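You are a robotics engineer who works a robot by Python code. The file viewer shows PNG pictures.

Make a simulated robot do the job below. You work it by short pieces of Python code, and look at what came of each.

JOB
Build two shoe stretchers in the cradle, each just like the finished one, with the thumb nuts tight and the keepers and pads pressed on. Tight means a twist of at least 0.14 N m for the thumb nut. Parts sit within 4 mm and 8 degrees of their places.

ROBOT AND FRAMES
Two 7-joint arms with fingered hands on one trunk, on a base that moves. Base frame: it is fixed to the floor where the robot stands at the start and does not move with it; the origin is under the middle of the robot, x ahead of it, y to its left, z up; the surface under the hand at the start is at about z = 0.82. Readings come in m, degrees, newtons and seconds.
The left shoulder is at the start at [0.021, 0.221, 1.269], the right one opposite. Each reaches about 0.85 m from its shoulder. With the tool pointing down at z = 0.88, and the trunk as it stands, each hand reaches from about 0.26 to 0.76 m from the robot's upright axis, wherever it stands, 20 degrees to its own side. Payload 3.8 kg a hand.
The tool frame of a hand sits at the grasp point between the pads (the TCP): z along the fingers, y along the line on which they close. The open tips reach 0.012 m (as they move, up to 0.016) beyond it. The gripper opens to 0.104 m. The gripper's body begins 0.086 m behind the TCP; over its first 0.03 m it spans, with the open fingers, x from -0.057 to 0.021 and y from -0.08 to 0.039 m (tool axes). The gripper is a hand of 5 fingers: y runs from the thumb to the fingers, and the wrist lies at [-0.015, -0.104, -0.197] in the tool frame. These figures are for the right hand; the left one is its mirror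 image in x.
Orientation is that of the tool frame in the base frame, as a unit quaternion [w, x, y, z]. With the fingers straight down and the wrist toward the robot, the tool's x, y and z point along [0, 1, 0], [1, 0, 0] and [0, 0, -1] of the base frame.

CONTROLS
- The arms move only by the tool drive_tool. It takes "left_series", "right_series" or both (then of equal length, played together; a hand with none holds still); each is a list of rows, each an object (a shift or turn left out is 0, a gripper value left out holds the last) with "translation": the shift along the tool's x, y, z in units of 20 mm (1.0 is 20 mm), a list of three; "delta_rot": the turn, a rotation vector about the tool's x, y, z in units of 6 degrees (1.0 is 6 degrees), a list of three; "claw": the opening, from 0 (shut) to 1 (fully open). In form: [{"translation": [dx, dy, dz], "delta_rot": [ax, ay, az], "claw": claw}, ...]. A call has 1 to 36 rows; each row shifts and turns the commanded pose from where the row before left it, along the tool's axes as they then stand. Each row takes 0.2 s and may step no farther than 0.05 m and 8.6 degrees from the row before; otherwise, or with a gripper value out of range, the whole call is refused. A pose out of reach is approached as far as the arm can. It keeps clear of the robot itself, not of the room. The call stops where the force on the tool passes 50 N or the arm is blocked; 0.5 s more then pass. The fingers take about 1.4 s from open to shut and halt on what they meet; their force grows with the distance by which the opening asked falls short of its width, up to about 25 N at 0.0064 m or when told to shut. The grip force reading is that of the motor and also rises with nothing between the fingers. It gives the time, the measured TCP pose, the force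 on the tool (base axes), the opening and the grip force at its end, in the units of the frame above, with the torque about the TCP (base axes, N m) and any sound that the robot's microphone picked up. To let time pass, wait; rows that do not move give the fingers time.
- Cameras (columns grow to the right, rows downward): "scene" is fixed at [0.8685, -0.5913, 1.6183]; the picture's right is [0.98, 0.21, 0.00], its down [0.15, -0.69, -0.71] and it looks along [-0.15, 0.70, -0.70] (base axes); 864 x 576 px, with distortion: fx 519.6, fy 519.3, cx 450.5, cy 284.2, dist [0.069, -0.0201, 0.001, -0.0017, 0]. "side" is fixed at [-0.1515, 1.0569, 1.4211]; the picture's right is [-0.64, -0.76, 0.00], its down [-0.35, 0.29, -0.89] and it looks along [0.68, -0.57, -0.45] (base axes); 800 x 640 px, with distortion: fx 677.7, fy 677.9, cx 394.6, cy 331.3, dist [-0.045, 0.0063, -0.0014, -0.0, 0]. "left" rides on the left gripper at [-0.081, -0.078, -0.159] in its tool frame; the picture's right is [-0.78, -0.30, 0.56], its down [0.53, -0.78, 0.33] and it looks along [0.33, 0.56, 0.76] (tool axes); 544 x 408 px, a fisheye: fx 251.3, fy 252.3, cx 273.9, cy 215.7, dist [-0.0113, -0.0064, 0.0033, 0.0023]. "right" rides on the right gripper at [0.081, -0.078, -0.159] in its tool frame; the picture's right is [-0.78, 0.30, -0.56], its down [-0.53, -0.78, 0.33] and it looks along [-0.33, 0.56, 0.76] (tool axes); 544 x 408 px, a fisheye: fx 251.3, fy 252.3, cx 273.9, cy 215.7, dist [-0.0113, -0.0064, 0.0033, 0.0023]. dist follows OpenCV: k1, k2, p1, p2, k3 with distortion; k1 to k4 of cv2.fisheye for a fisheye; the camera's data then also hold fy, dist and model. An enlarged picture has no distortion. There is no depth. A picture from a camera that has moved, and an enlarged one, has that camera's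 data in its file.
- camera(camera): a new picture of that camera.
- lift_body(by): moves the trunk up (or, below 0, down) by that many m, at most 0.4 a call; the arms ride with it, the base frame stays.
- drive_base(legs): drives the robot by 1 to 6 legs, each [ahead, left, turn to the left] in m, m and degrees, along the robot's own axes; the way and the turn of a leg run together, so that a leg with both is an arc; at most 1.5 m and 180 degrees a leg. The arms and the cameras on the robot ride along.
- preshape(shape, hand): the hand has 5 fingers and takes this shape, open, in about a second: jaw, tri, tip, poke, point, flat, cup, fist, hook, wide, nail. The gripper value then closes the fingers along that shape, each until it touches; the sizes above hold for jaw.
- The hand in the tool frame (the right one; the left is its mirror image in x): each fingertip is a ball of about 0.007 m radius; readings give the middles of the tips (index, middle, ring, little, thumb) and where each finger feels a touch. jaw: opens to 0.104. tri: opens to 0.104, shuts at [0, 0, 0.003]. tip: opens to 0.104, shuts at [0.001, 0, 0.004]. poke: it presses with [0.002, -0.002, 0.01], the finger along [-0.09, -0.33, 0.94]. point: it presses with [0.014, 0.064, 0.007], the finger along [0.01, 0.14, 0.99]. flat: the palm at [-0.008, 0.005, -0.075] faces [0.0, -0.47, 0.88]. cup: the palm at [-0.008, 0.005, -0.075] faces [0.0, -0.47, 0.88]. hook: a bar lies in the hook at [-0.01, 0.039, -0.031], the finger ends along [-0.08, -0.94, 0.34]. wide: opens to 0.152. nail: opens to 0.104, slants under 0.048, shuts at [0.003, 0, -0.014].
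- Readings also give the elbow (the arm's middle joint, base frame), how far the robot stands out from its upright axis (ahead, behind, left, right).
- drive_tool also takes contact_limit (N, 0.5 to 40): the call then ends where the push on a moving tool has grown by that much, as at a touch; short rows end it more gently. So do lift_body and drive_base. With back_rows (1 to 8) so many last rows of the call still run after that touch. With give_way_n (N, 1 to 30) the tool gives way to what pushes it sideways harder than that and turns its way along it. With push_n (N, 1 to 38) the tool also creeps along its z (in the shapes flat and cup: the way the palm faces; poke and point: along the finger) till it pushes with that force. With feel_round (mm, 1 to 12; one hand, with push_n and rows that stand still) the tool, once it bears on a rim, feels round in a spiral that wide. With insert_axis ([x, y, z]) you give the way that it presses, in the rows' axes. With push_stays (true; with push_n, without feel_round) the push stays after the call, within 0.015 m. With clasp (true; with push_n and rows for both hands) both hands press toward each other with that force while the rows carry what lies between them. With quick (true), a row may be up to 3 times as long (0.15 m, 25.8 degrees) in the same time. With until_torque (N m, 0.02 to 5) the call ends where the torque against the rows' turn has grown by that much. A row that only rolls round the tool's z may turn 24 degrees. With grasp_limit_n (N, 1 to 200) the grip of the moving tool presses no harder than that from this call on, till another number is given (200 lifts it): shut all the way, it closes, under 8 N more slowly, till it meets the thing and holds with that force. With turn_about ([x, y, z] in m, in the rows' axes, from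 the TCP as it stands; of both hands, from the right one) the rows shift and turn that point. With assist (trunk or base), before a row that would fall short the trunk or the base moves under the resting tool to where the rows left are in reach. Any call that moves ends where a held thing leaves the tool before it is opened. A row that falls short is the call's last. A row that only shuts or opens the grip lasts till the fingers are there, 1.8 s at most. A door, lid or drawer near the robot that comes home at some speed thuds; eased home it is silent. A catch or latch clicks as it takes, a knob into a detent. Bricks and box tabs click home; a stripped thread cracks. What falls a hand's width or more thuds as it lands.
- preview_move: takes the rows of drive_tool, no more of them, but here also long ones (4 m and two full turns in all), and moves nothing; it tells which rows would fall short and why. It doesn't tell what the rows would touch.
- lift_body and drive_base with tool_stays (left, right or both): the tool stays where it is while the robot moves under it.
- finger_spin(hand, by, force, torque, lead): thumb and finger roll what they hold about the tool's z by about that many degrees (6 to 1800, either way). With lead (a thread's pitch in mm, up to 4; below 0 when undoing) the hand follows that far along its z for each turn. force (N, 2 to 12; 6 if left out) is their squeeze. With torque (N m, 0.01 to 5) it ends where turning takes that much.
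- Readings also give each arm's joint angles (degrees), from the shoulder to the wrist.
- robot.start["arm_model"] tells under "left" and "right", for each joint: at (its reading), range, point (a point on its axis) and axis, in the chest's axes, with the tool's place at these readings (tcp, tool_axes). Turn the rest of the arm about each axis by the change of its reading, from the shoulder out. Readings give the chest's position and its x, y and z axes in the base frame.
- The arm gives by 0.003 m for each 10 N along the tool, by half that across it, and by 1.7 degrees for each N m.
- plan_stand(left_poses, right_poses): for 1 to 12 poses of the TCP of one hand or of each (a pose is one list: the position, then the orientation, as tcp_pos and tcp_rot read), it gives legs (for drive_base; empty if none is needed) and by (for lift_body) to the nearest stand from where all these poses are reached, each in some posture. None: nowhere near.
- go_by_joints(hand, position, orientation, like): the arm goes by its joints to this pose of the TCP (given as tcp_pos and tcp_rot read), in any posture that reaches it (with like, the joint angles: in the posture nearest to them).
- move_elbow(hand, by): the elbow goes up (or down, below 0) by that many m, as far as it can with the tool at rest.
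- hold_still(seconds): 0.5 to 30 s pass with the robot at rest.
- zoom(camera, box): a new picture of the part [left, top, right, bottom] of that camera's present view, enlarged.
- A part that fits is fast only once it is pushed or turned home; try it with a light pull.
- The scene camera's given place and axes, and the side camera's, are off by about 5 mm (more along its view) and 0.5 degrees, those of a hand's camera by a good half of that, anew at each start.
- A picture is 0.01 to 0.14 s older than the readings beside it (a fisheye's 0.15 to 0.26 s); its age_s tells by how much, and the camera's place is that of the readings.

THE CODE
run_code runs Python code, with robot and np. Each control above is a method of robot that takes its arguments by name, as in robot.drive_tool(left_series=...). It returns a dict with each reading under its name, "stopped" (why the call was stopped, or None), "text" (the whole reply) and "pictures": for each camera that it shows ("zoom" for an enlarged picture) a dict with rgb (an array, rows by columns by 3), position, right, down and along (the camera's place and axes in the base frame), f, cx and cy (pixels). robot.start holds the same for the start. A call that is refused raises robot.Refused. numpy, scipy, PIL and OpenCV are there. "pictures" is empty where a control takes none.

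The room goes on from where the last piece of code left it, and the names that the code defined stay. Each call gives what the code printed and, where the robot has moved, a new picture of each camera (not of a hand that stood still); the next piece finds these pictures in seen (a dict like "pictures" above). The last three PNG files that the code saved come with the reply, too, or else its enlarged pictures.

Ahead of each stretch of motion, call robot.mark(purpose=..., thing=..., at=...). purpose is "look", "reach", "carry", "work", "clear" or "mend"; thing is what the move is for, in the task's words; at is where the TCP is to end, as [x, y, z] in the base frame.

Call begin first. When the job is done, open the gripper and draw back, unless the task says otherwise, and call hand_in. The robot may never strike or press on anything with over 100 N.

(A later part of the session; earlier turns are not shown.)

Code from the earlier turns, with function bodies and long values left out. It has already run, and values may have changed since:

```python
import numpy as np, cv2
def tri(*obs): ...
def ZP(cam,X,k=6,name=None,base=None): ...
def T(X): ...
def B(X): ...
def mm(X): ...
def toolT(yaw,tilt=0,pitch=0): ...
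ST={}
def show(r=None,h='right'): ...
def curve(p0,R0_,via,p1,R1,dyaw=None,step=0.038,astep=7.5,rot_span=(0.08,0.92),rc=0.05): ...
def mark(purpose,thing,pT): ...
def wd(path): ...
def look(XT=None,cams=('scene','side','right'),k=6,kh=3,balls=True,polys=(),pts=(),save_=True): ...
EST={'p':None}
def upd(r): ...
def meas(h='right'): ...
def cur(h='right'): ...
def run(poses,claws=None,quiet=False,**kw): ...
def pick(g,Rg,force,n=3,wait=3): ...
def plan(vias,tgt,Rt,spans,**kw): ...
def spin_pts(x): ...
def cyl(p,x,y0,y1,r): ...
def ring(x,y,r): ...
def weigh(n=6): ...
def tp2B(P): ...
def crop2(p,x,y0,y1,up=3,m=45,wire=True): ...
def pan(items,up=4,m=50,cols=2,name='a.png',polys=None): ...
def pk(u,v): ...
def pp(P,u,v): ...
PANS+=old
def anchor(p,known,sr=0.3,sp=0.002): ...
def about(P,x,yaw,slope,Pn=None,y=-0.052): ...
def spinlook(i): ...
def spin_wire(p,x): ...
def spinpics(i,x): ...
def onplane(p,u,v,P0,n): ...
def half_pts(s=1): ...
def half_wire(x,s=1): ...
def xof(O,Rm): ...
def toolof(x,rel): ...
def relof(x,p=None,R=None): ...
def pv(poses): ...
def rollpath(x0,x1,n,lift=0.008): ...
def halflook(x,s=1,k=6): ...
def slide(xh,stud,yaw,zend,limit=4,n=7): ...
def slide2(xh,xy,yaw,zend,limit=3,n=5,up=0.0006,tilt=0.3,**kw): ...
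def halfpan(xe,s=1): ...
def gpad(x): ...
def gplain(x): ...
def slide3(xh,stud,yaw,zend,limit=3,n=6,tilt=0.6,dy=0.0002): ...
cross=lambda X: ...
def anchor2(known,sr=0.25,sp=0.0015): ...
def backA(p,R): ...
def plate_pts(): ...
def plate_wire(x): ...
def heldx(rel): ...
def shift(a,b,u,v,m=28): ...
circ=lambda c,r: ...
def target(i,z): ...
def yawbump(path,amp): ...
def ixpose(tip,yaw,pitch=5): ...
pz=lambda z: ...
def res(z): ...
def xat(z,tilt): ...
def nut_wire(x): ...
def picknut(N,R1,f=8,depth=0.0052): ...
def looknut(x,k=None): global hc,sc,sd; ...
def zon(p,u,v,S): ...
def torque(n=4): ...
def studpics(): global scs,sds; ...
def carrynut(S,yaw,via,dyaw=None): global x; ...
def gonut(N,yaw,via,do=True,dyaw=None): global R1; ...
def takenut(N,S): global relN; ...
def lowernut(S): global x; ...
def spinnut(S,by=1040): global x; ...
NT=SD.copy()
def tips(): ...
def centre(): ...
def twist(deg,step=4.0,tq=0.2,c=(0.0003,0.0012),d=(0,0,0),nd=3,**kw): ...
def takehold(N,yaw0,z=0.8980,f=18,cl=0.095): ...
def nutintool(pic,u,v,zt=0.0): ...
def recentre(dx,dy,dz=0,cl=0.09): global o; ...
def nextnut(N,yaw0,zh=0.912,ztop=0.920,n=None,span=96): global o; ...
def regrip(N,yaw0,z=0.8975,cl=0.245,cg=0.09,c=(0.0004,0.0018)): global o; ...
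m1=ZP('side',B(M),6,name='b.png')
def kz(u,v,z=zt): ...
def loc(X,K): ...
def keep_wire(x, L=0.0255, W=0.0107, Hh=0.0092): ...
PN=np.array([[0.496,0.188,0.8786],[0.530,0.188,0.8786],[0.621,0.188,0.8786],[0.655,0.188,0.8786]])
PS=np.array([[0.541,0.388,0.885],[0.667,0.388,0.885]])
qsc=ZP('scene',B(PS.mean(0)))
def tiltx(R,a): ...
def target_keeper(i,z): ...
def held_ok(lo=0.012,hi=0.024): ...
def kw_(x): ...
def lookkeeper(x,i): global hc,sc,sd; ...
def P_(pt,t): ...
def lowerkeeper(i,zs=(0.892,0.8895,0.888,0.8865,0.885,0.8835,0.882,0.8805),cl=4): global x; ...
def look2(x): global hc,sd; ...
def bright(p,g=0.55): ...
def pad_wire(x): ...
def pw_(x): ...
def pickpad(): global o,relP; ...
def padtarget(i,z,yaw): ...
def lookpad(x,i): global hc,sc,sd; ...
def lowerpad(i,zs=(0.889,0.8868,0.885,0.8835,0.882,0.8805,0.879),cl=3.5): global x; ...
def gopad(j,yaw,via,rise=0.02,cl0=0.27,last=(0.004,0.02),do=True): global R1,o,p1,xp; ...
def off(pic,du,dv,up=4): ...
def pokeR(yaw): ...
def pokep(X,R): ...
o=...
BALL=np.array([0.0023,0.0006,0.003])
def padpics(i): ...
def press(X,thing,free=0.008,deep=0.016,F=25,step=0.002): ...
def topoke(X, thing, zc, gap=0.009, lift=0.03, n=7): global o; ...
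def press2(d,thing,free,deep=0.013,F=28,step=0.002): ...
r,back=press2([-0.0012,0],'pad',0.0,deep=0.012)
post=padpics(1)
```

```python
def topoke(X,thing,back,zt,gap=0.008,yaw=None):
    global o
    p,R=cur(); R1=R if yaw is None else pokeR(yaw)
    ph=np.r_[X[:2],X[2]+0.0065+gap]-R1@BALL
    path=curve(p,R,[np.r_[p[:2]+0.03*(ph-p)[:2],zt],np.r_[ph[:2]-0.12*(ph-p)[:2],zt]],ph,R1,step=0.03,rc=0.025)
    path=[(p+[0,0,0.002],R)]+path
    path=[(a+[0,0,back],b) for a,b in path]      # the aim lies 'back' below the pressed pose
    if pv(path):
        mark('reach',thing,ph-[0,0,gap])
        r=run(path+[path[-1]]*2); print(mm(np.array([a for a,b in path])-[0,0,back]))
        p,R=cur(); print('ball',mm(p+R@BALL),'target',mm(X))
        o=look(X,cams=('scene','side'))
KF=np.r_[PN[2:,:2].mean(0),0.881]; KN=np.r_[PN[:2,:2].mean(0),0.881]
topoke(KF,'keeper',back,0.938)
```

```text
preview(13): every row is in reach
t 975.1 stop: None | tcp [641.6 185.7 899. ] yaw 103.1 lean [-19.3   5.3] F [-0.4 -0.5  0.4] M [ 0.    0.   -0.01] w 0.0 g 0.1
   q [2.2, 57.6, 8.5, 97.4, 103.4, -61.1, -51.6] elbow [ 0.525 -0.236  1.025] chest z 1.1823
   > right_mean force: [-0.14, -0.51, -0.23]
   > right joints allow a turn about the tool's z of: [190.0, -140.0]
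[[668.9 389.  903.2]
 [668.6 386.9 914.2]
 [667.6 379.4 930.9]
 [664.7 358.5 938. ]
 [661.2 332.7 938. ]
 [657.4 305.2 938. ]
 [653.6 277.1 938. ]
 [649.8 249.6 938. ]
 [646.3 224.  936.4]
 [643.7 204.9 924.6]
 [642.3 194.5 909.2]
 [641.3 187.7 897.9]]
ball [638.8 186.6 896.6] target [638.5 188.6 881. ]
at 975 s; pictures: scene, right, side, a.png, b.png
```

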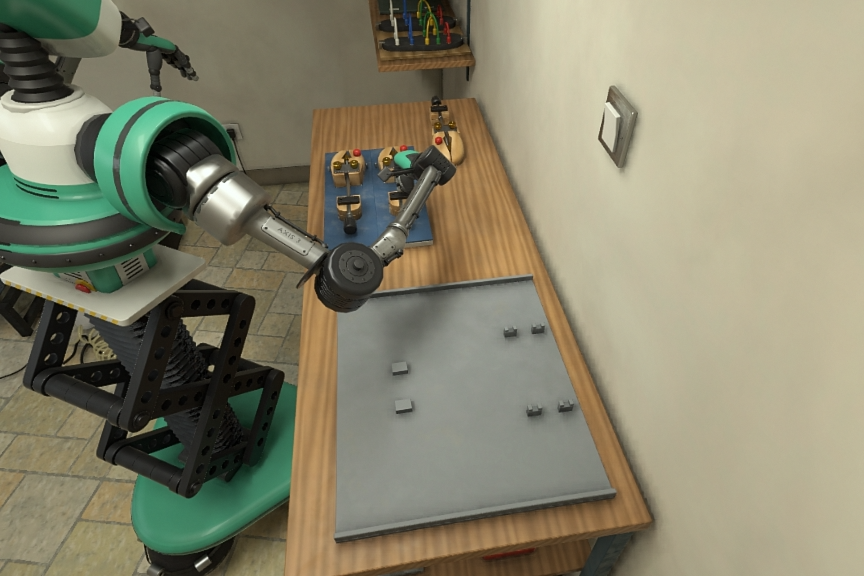

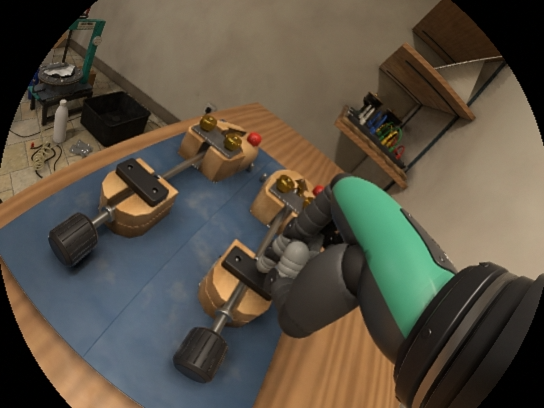

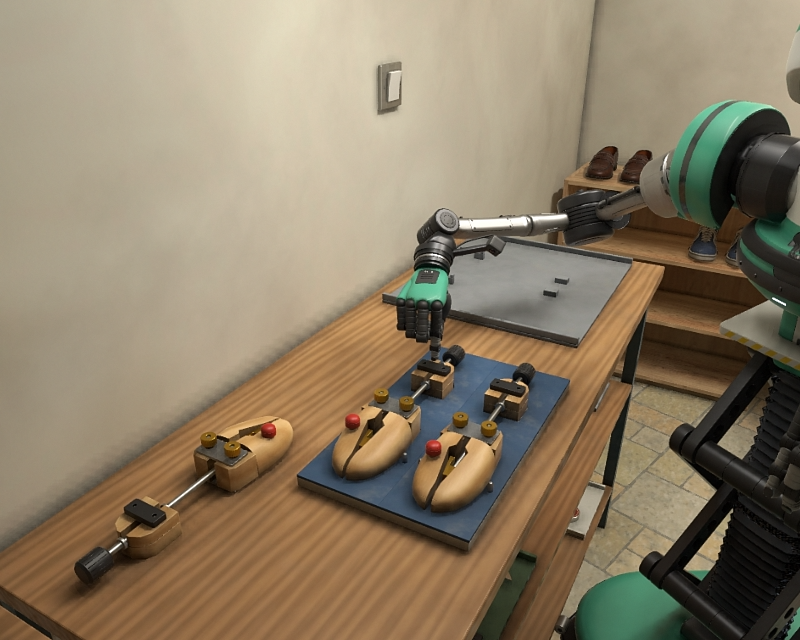

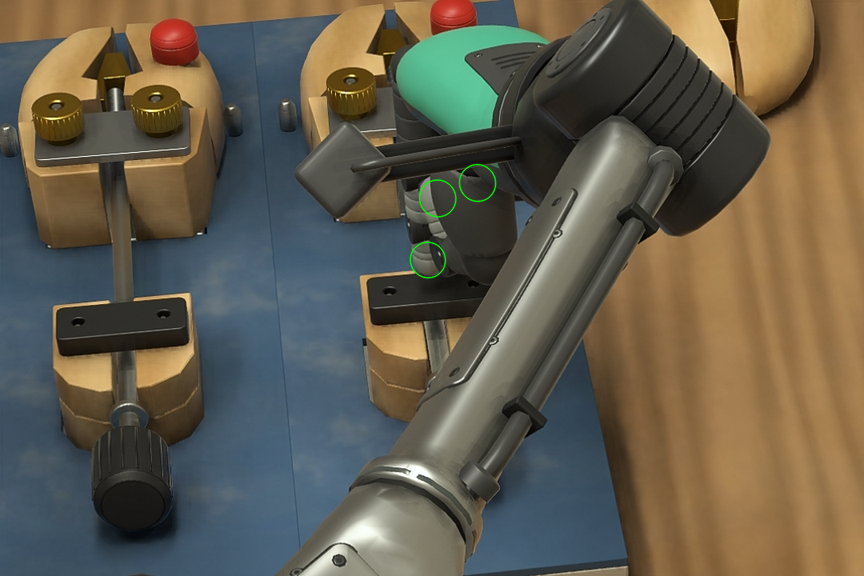

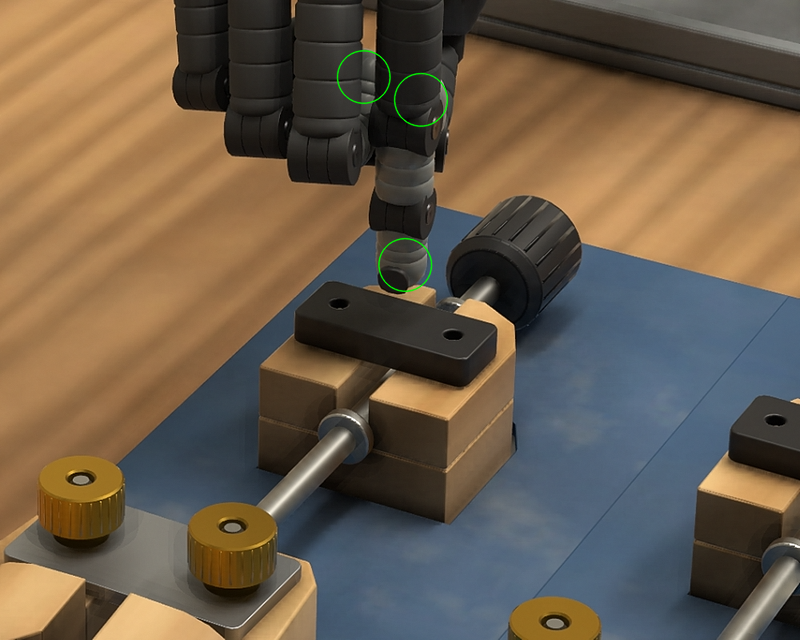

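```python
sd0=ZP('side',B(KF))
r,back=press2([-0.0003,0.0006],'keeper',0.0095,deep=0.014); print(back)
sd1=ZP('side',B(KF))
pan([(sd0,KF-[0,0,0.005]),(sd1,KF-[0,0,0.005])],up=3,m=140,cols=2,name='a.png',polys=kw_(target_keeper(1,0.8805)))
```

```text
t 977.1 stop: None | tcp [640.6 187.4 889.3] yaw 103.1 lean [-19.4   5.3] F [-2.1 -4.1 23. ] M [0.12 0.14 0.01] w 0.0 g 0.0
   q [2.4, 56.1, 7.7, 96.0, 103.4, -60.7, -53.7] elbow [ 0.526 -0.233  1.02 ] chest z 1.1831
   > right_touch: [[0.002, 0.0033, 0.01], -, -, -, -]
   > right joints allow a turn about the tool's z of: [200.0, -140.0]
   > heard: snap
heard snap
0.013799999999999923
at 977 s; pictures: scene, right, side, a.png
```

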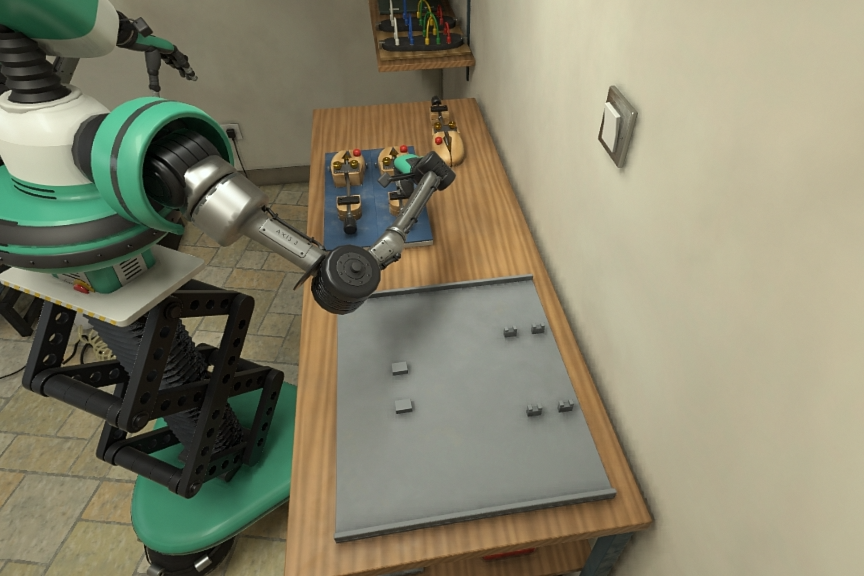

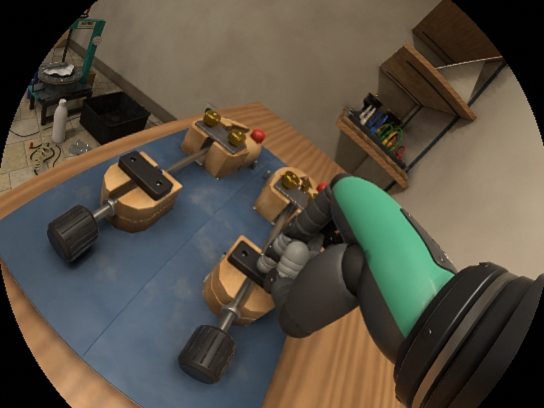

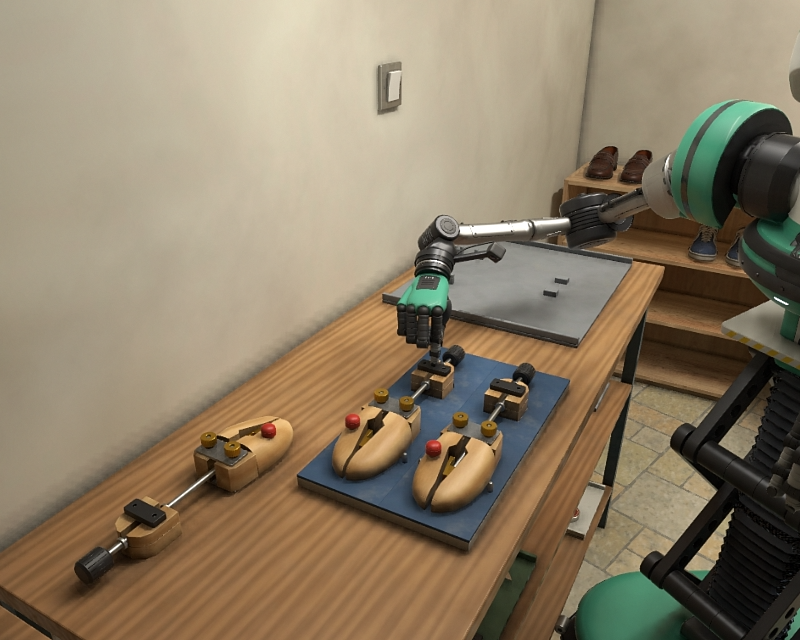

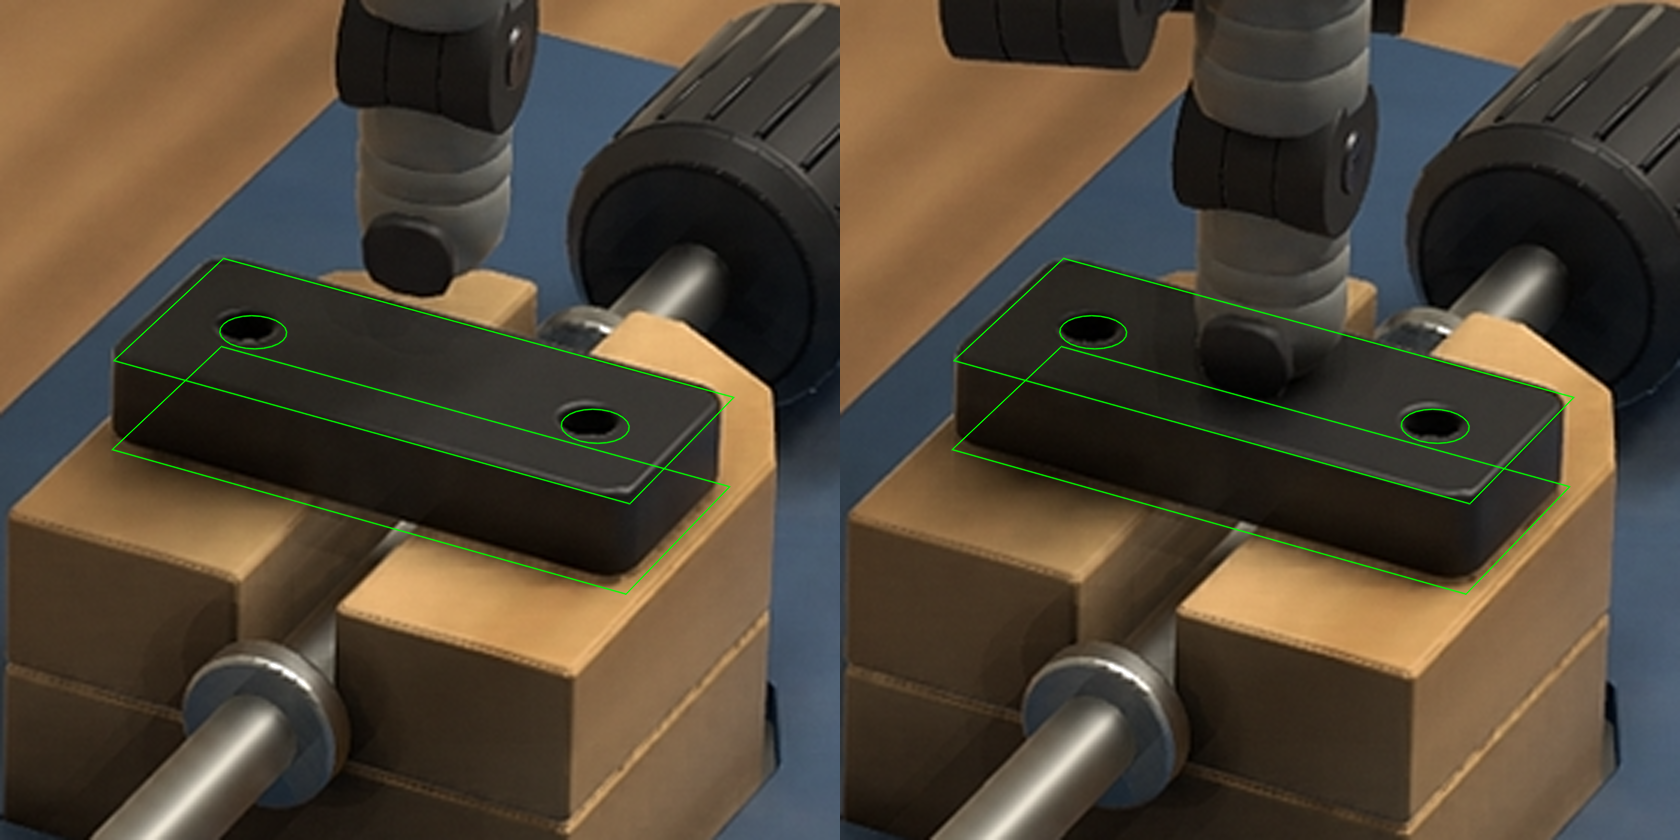

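```python
print([l for l in r['text'].split('\n') if 'heard' in l])
p,R=cur()
dz=R.T@np.array([0,0,-0.0023])/0.02
r=upd(robot.drive_tool(right_series=[{'translation':dz.tolist(),'delta_rot':[0,0,0]}]*3,contact_limit=14)); EST['p']=meas()[0]; show(r)
print('heard',r.get('heard'))
back=back+0.0069+(meas()[0][2]-p[2]); print(back)
```

```text
['heard: snap']
t 978.1 stop: None | tcp [640.5 187.6 889.2] yaw 103.2 lean [-20.4   5. ] F [-4.4 -3.8 33.8] M [0.19 0.18 0.05] w 0.0 g 0.2
   q [2.6, 55.7, 7.7, 95.5, 103.6, -60.6, -54.5] elbow [ 0.522 -0.231  1.013] chest z 1.1824
   > right_touch: [[0.002, 0.0032, 0.0103], -, -, -, -]
   > right joints allow a turn about the tool's z of: [200.0, -130.0]
heard None
0.020599999999999934
at 978 s; pictures: scene, side
```

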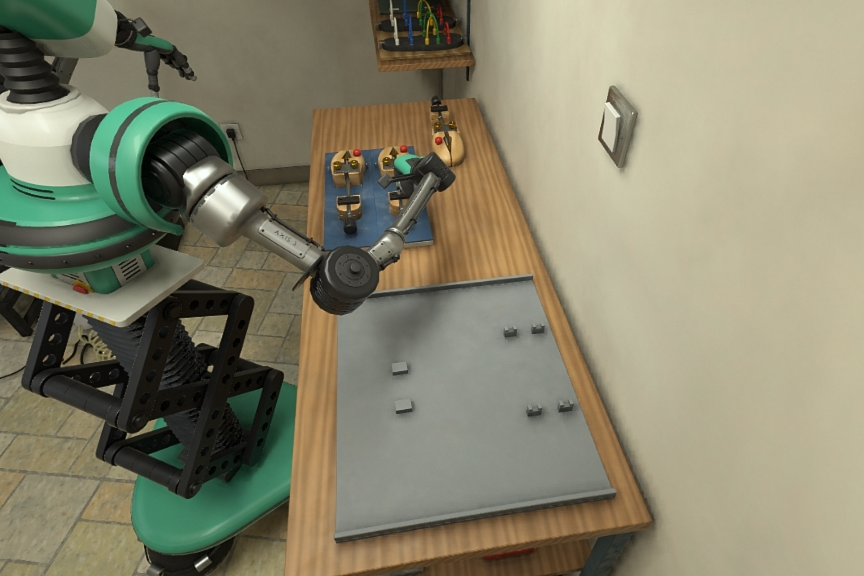

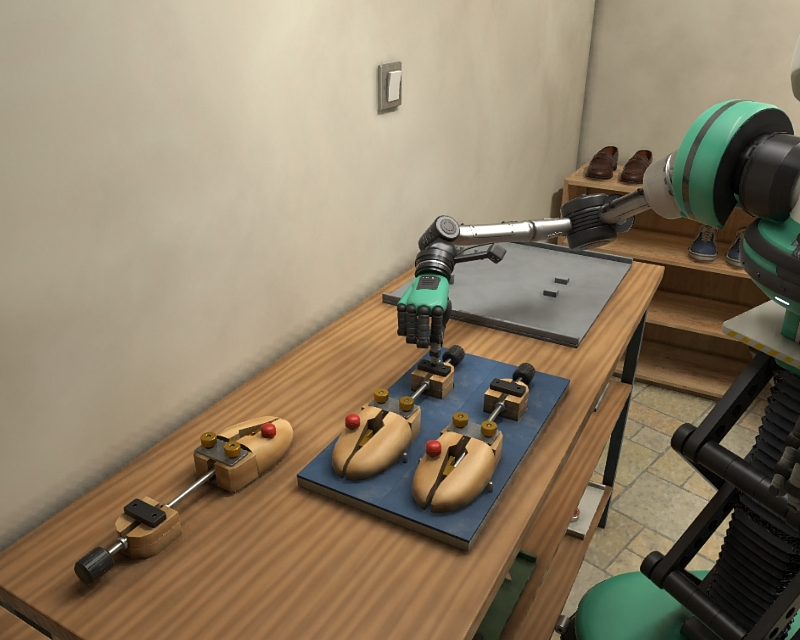

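```python
topoke(KN,'keeper',back,0.918)
p,R=cur(); b=p+R@BALL; d=KN[:2]+[0,-0.001]-b[:2]; free=b[2]-0.0065-0.881+0.0005; print(mm(d),free)
if np.linalg.norm(d)<0.005 and 0.002<free<0.016:
    sd0=ZP('side',B(KN))
    r,back=press2(d,'keeper',free,deep=0.014,F=30); print(back)
    sd1=ZP('side',B(KN))
    pan([(sd0,KN-[0,0,0.005]),(sd1,KN-[0,0,0.005])],up=3,m=140,cols=2,name='a.png',polys=kw_(target_keeper(0,0.8805)))
```

```text
preview(9): every row is in reach
t 980.2 stop: None | tcp [518.4 187.  897.9] yaw 103.1 lean [-19.1   5.3] F [ 0.6 -0.4  0.3] M [-0.03 -0.01  0.01] w 0.0 g 0.1
   q [-16.3, 55.2, 14.5, 123.1, 90.2, -50.6, -34.6] elbow [ 0.494 -0.279  1.02 ] chest z 1.1833
   > right_mean force: [0.18, 0.02, -0.21]
   > right joints allow a turn about the tool's z of: [110.0, -170.0]
[[640.5 187.6 891.2]
 [638.5 187.6 903.3]
 [623.3 187.6 916.8]
 [597.6 187.7 918. ]
 [570.3 187.7 918. ]
 [544.6 187.8 917.2]
 [525.1 187.9 909.1]
 [516.2 187.9 897.9]]
ball [515.6 187.8 895.5] target [513.4 188.8 881. ]
[-2.2 -0. ] 0.008479358980453433
t 982.4 stop: None | tcp [515.4 185.4 890.2] yaw 103.3 lean [-20.1   5. ] F [ 0.  -2.5 26.3] M [0.14 0.12 0.01] w 0.0 g 0.0
   q [-16.5, 54.0, 13.1, 122.2, 90.1, -49.3, -36.9] elbow [ 0.489 -0.28   1.016] chest z 1.184
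   > right_touch: [[0.002, 0.0044, 0.0103], -, -, -, -]
   > right joints allow a turn about the tool's z of: [120.0, -170.0]
   > heard: snap
heard snap
0.01477935898045335
at 982 s; pictures: scene, right, side, b.png, a.png
```

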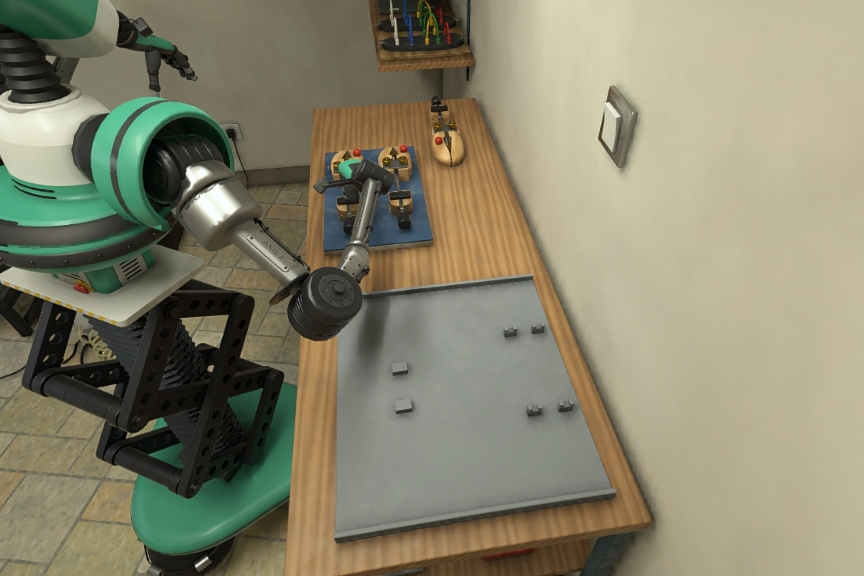

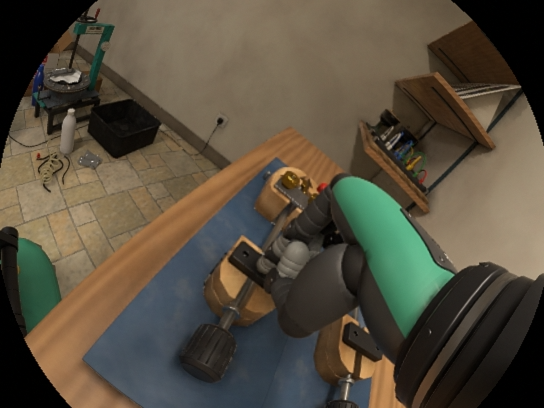

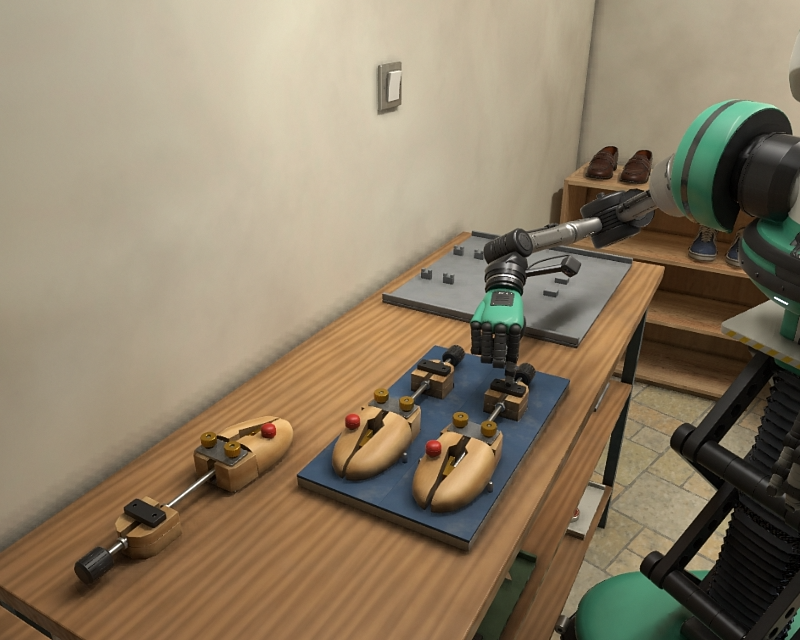

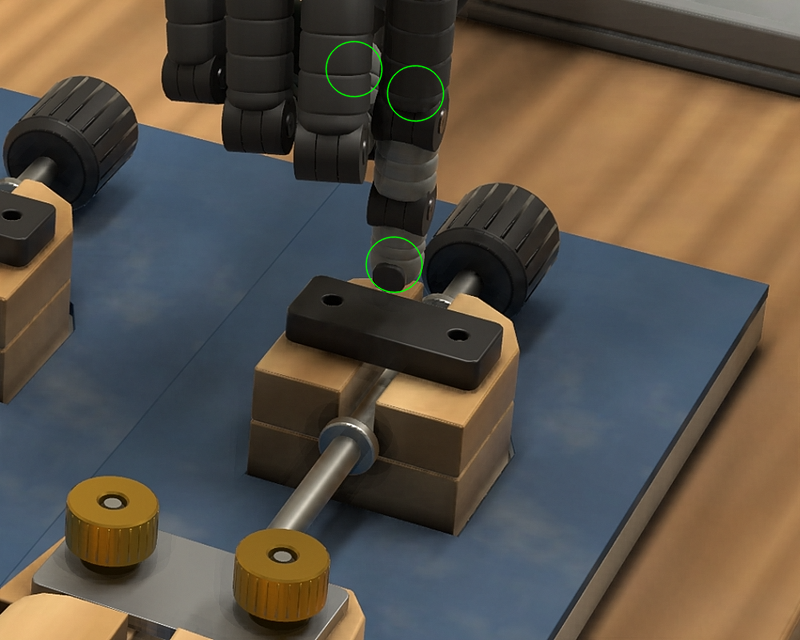

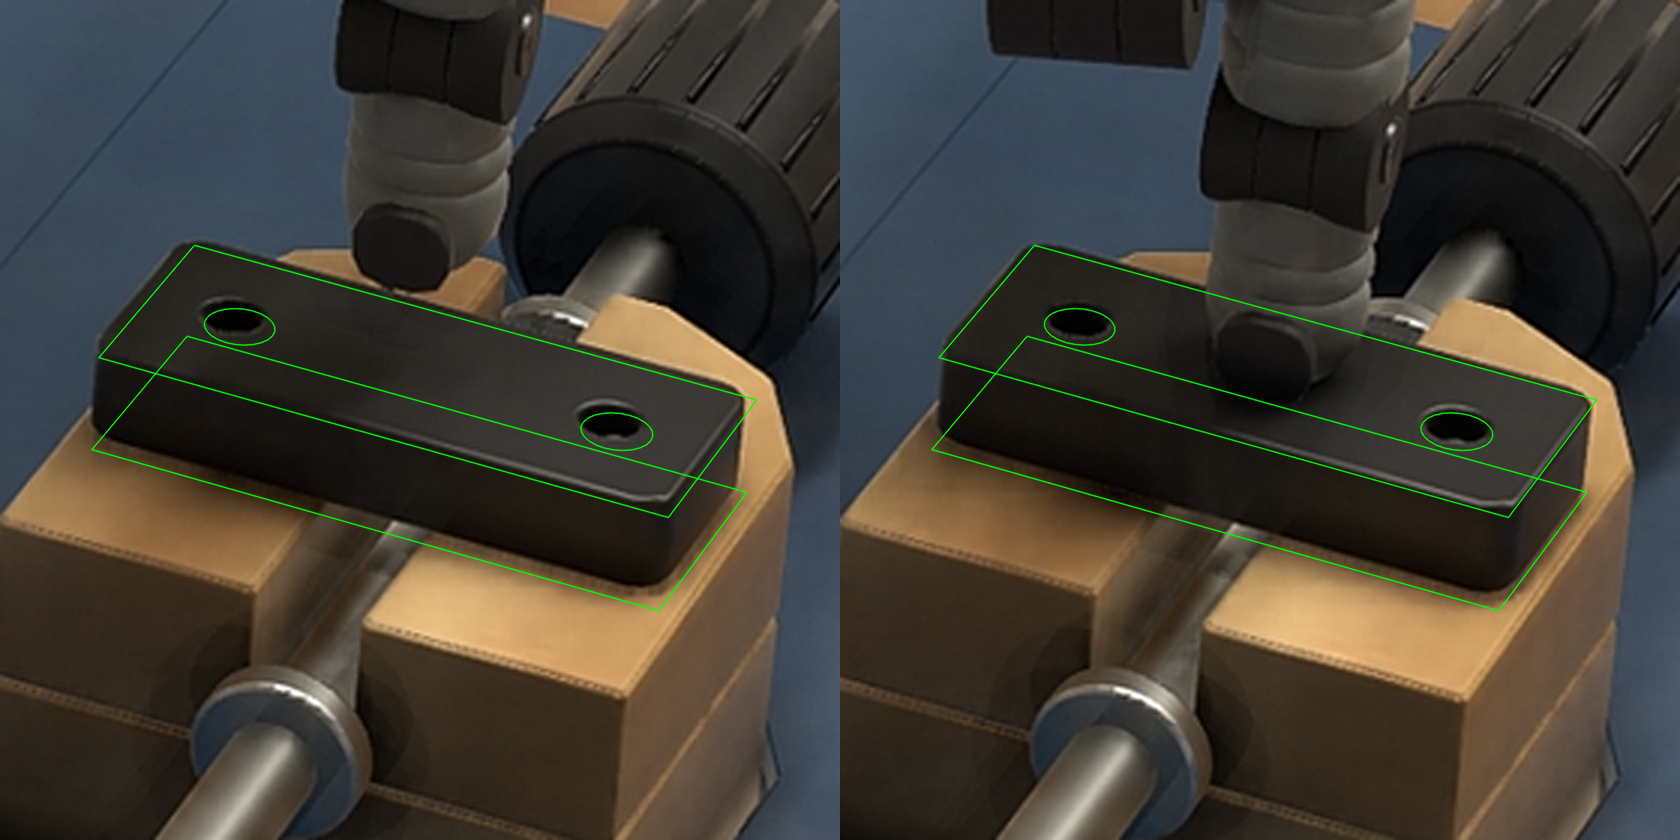

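```python
p,R=cur(); pe=np.array([0.68,-0.09,1.0]); Re=toolT(65)
path=[(p+[0,0,0.003],R)]+curve(p,R,[p+[0.004,-0.004,0.06],[0.62,0.04,0.99]],pe,Re,step=0.04,rc=0.06)
path=[(a+[0,0,back],b) for a,b in path]
print(wd(path))
if pv(path):
    mark('clear','keeper',pe)
    r=run(path)
    r=upd(robot.preshape(shape='jaw',hand='right')); EST['p']=None; EST['R']=None; show(r)
    cc=np.array([0.576,0.28,0.87])
    fs=ZP('scene',B(cc),5,name='a.png'); fd=ZP('side',B(cc),2.6,name='b.png'); fm=ZP('side',B([0.797,0.56,0.85]),2.6,name='c.png')
```

```text
[0.35 0.34 0.33 0.32 0.31 0.31 0.31 0.31 0.32 0.33 0.33 0.34 0.35]
preview(14): every row is in reach
t 985.3 stop: None | tcp [ 681.   -87.6 1004. ] yaw 64.8 lean [1. 0.] F [-0.4 -0.  -0.2] M [ 0.01 -0.01  0.02] w 0.0 g 0.0
   q [-36.7, 42.3, 76.3, 122.2, 83.4, -90.3, -19.8] elbow [ 0.423 -0.346  1.03 ] chest z 1.1821
   > right joints allow a turn about the tool's z of: [100.0, -100.0]
t 986.2 stop: None | tcp [ 680.9  -87.2 1004. ] yaw 64.9 lean [ 1.1 -0.2] F [-0.1  0.3 -0.3] M [-0.02 -0.02 -0.03] w 0.0943 g 0.2
   q [-36.7, 42.4, 76.2, 122.2, 83.3, -90.3, -19.8] elbow [ 0.424 -0.344  1.03 ] chest z 1.1821
at 986 s; pictures: scene, right, side, a.png, b.png, c.png
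```

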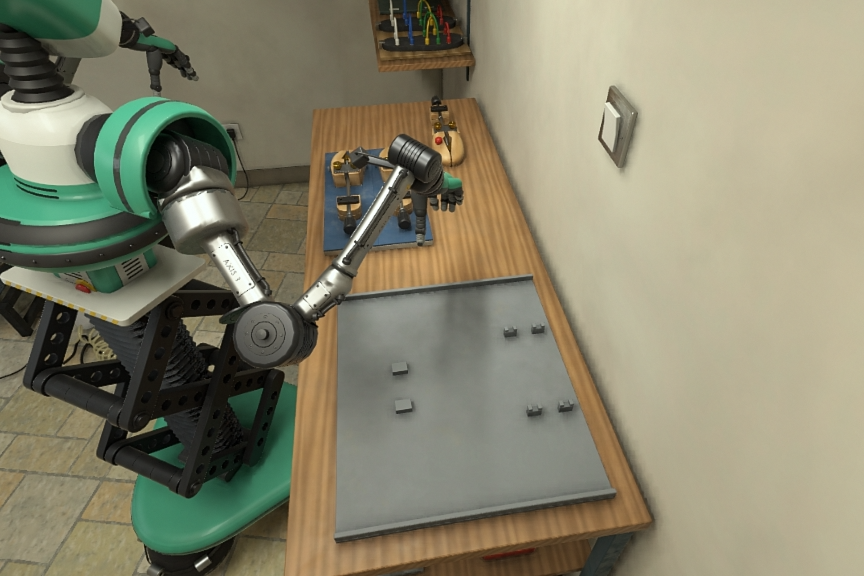

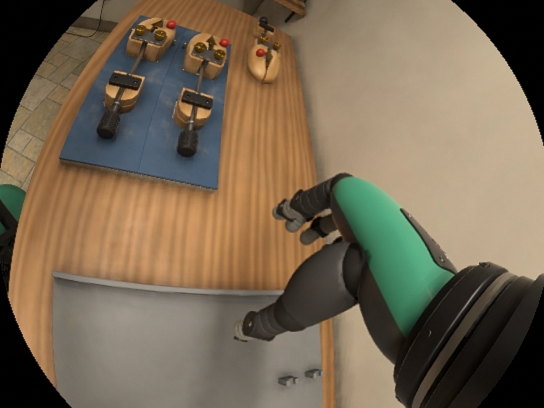

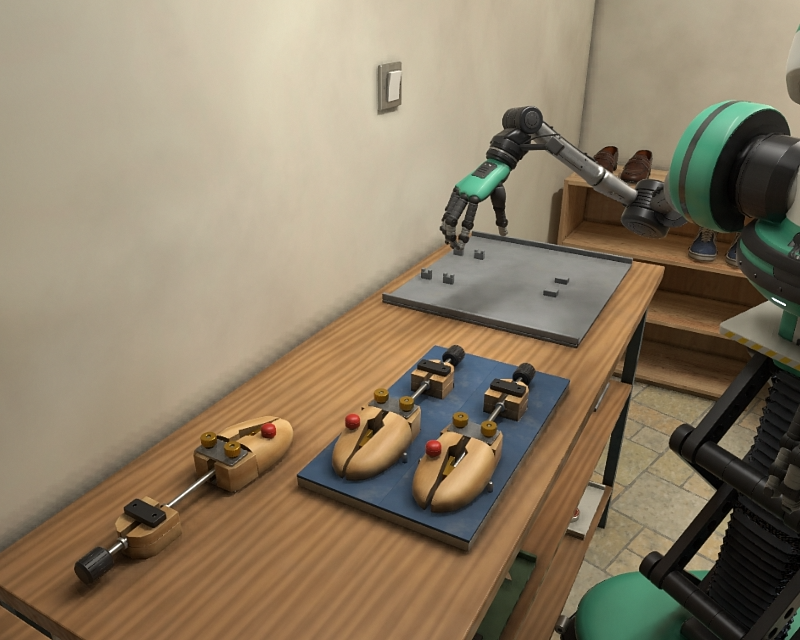

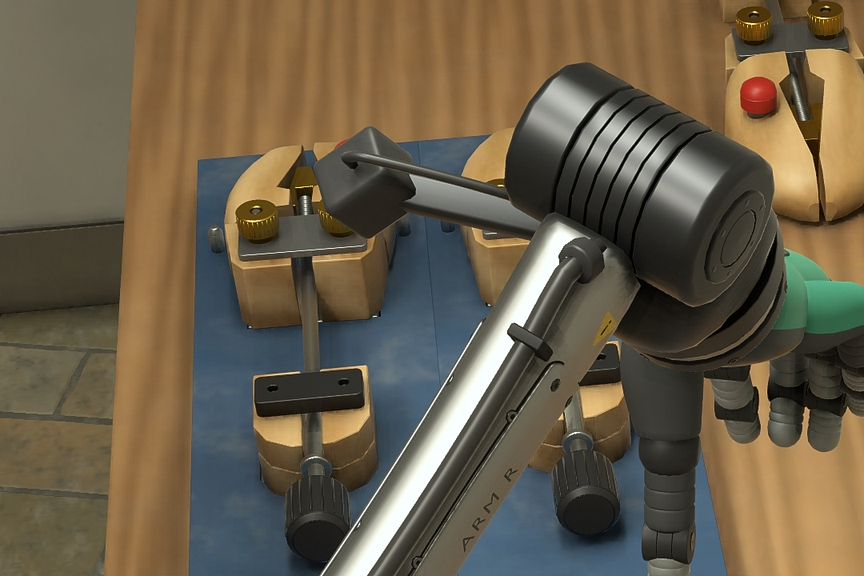

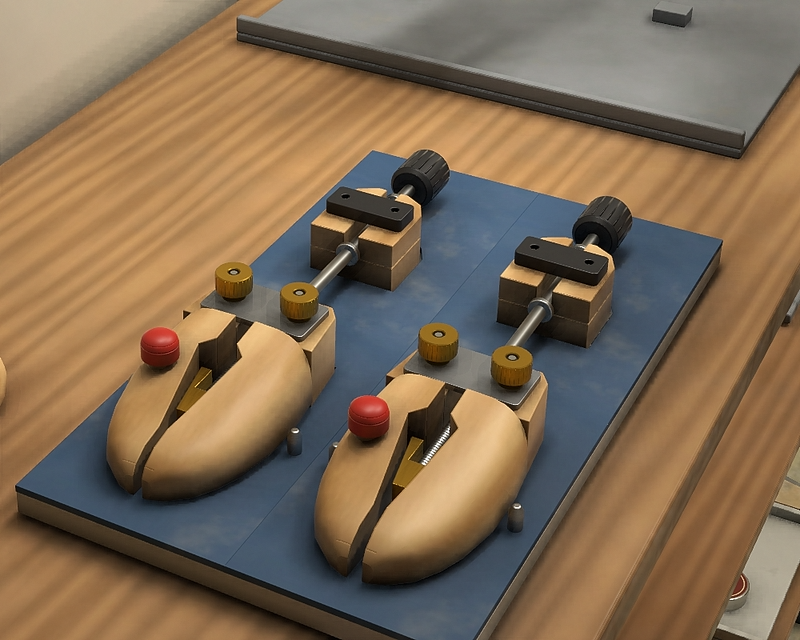

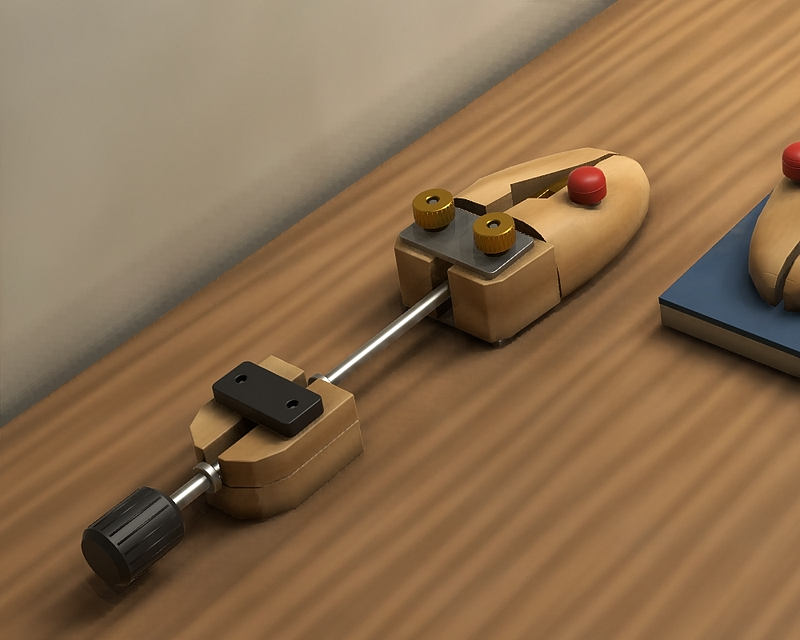

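```python
WC=[np.array([0.513,0.392,0.865]),np.array([0.638,0.392,0.865])]; WM=np.array([0.797,0.445,0.852])
wsd=[ZP('side',B(c)) for c in WC]; msc=ZP('scene',B(WM)); msd=ZP('side',B(WM))
pan([(qsc,WC[0]),(qsc,WC[1]),(msc,WM),(wsd[0],WC[0]),(wsd[1],WC[1]),(msd,WM)],up=3,m=100,cols=3,name='a.png'); PW=list(PANS)
MN=np.array([0.797,0.511,0.882]); n1=ZP('scene',B(MN)); n2=ZP('side',B(MN))
pan([(n1,MN),(n2,MN)],up=3,m=140,cols=2,name='b.png'); PMN=list(PANS)
```

```text
at 986 s; pictures: a.png, b.png
```

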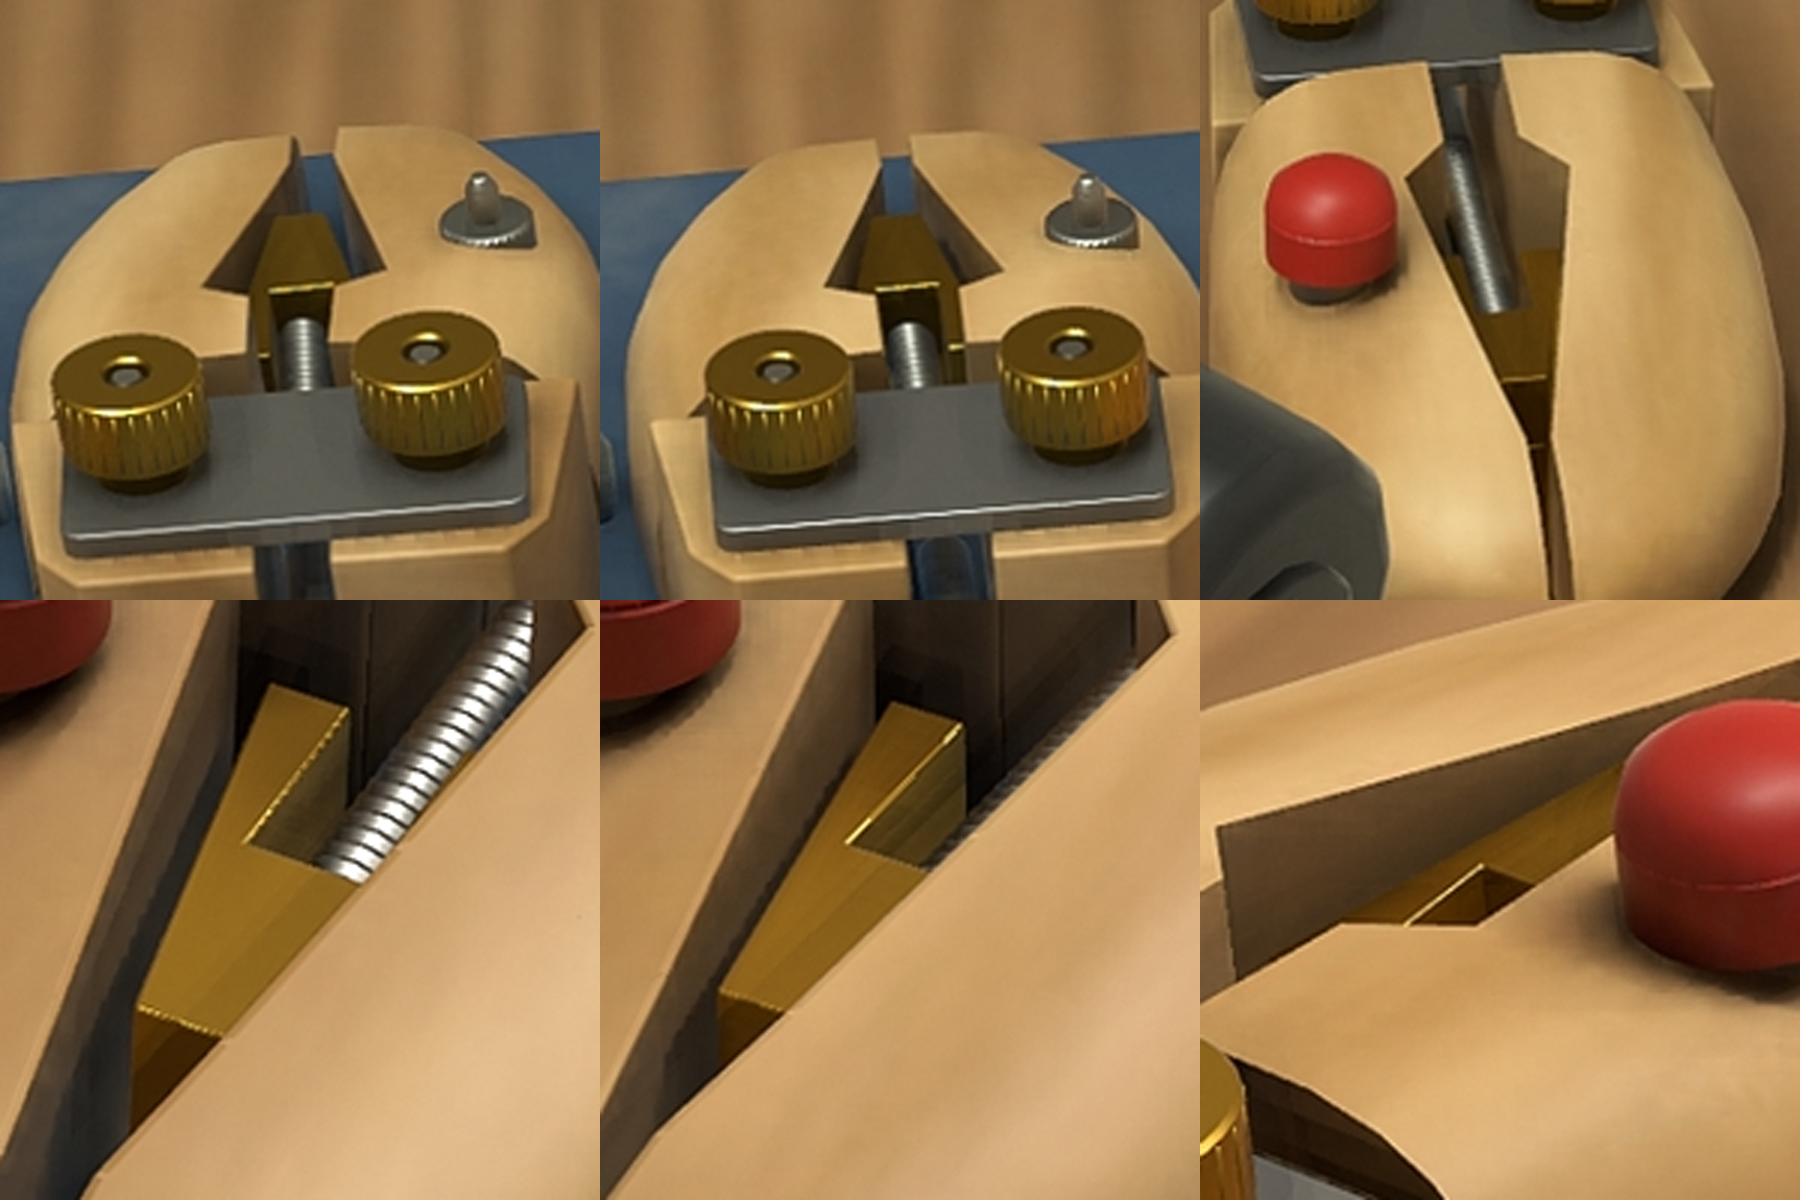

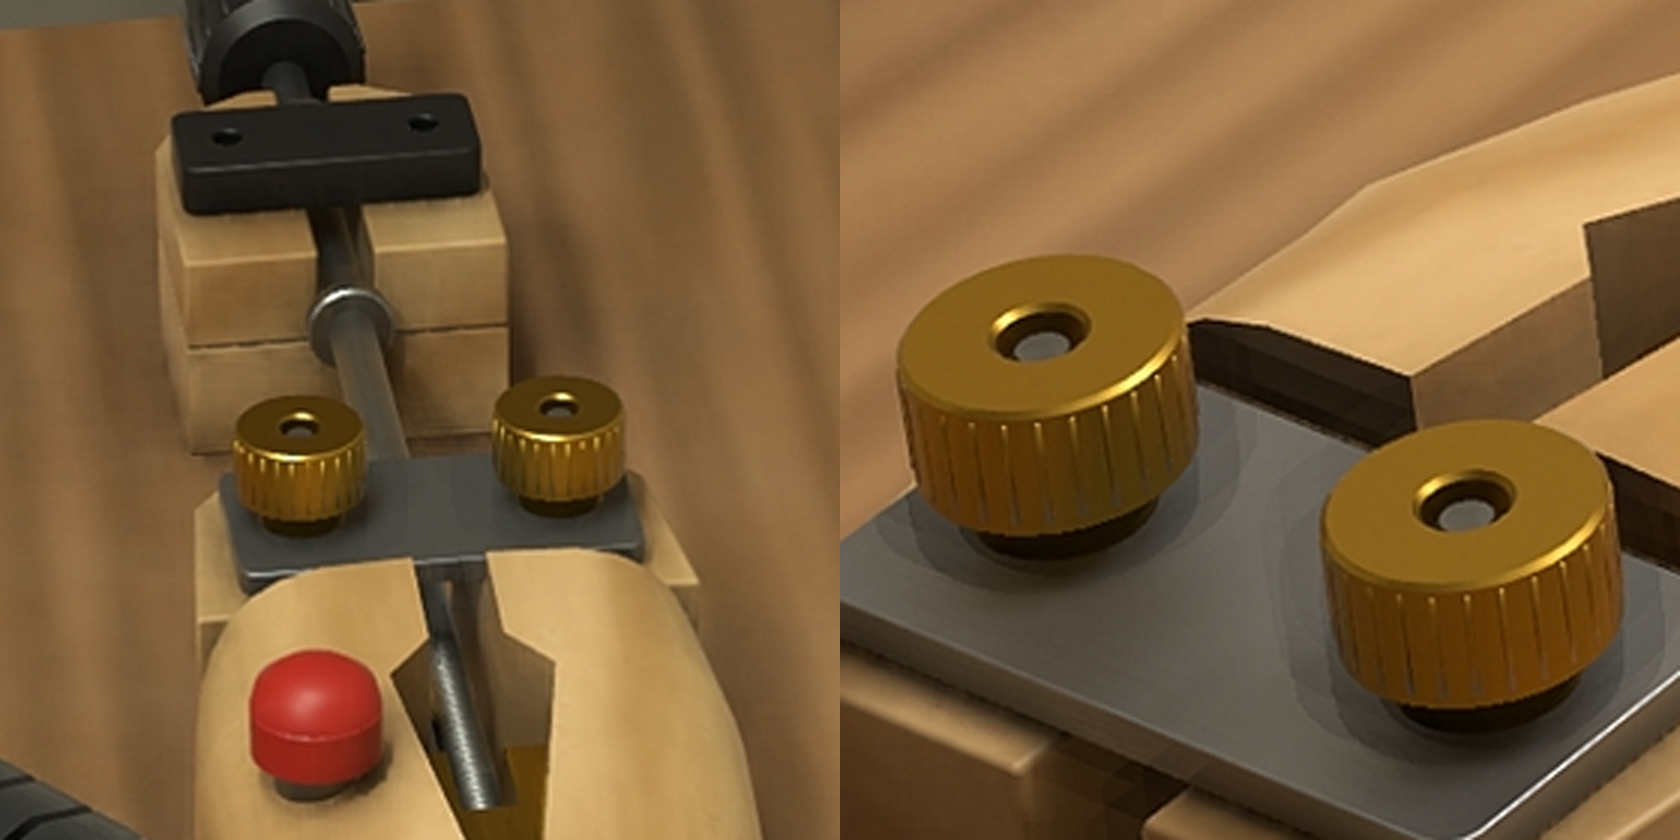

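```python
PANS[:]=PMN
mA=T(tri(pk(298,424),pk(1466,501))[0]); mB=T(tri(pk(559,405),pk(1040,334))[0])
kA=T(tri(pk(227,135),(m1,446,324))[0]); kB=T(tri(pk(423,122),(m1,329,266))[0])
PANS[:]=PW
wm=tri(pk(1528,311),pk(1481,866)); wn=tri(pk(331,287),pk(243,843)); wf=tri(pk(939,286),pk(845,843))
print('res',wm[1],wn[1],wf[1])
def local(X,O,ax):
    ay=np.array([-ax[1],ax[0],0]); d=X-O; return np.round(np.array([d@ax,d@ay,d[2]])*1000,1)
Om=(mA+mB)/2; axm=(kA-kB+mA-mB); axm[2]=0
fw=Om-(kA+kB)/2; fw[2]=0; fw/=np.linalg.norm(fw); axm=np.array([fw[1],-fw[0],0])
print('model: wedge slot corner',local(T(wm[0]),Om,axm),'keeper',local((kA+kB)/2,Om,axm),'nuts',local(mA,Om,axm),local(mB,Om,axm))
ns=[ZP('side',B(NT[:2].mean(0))),ZP('side',B(NT[2:].mean(0)))]
pan([(ns[i//2],s) for i,s in enumerate(NT)],up=5,m=40,cols=4,name='a.png')
for name,w,O,Kc in (('near',wn,np.array([0.5128,0.3222,0.8979]),KN),('far',wf,np.array([0.6385,0.322,0.8979]),KF)):
    print(name,'wedge slot corner',local(T(w[0]),O,np.array([1.,0,0])),'keeper',local(Kc,O,np.array([1.,0,0])))
```

```text
res [0.46, 0.46] [0.2, 0.2] [0.06, 0.06]
model: wedge slot corner [ -4.2  69.1 -30.8] keeper [  -0.  -134.2  -17.2] nuts [21.1  0.   0.1] [-21.1  -0.   -0.1]
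near wedge slot corner [  5.2  69.  -30. ] keeper [   0.6 -133.4  -16.9]
far wedge slot corner [  5.1  68.9 -30. ] keeper [  -0.  -133.4  -16.9]
at 986 s; pictures: a.png
```

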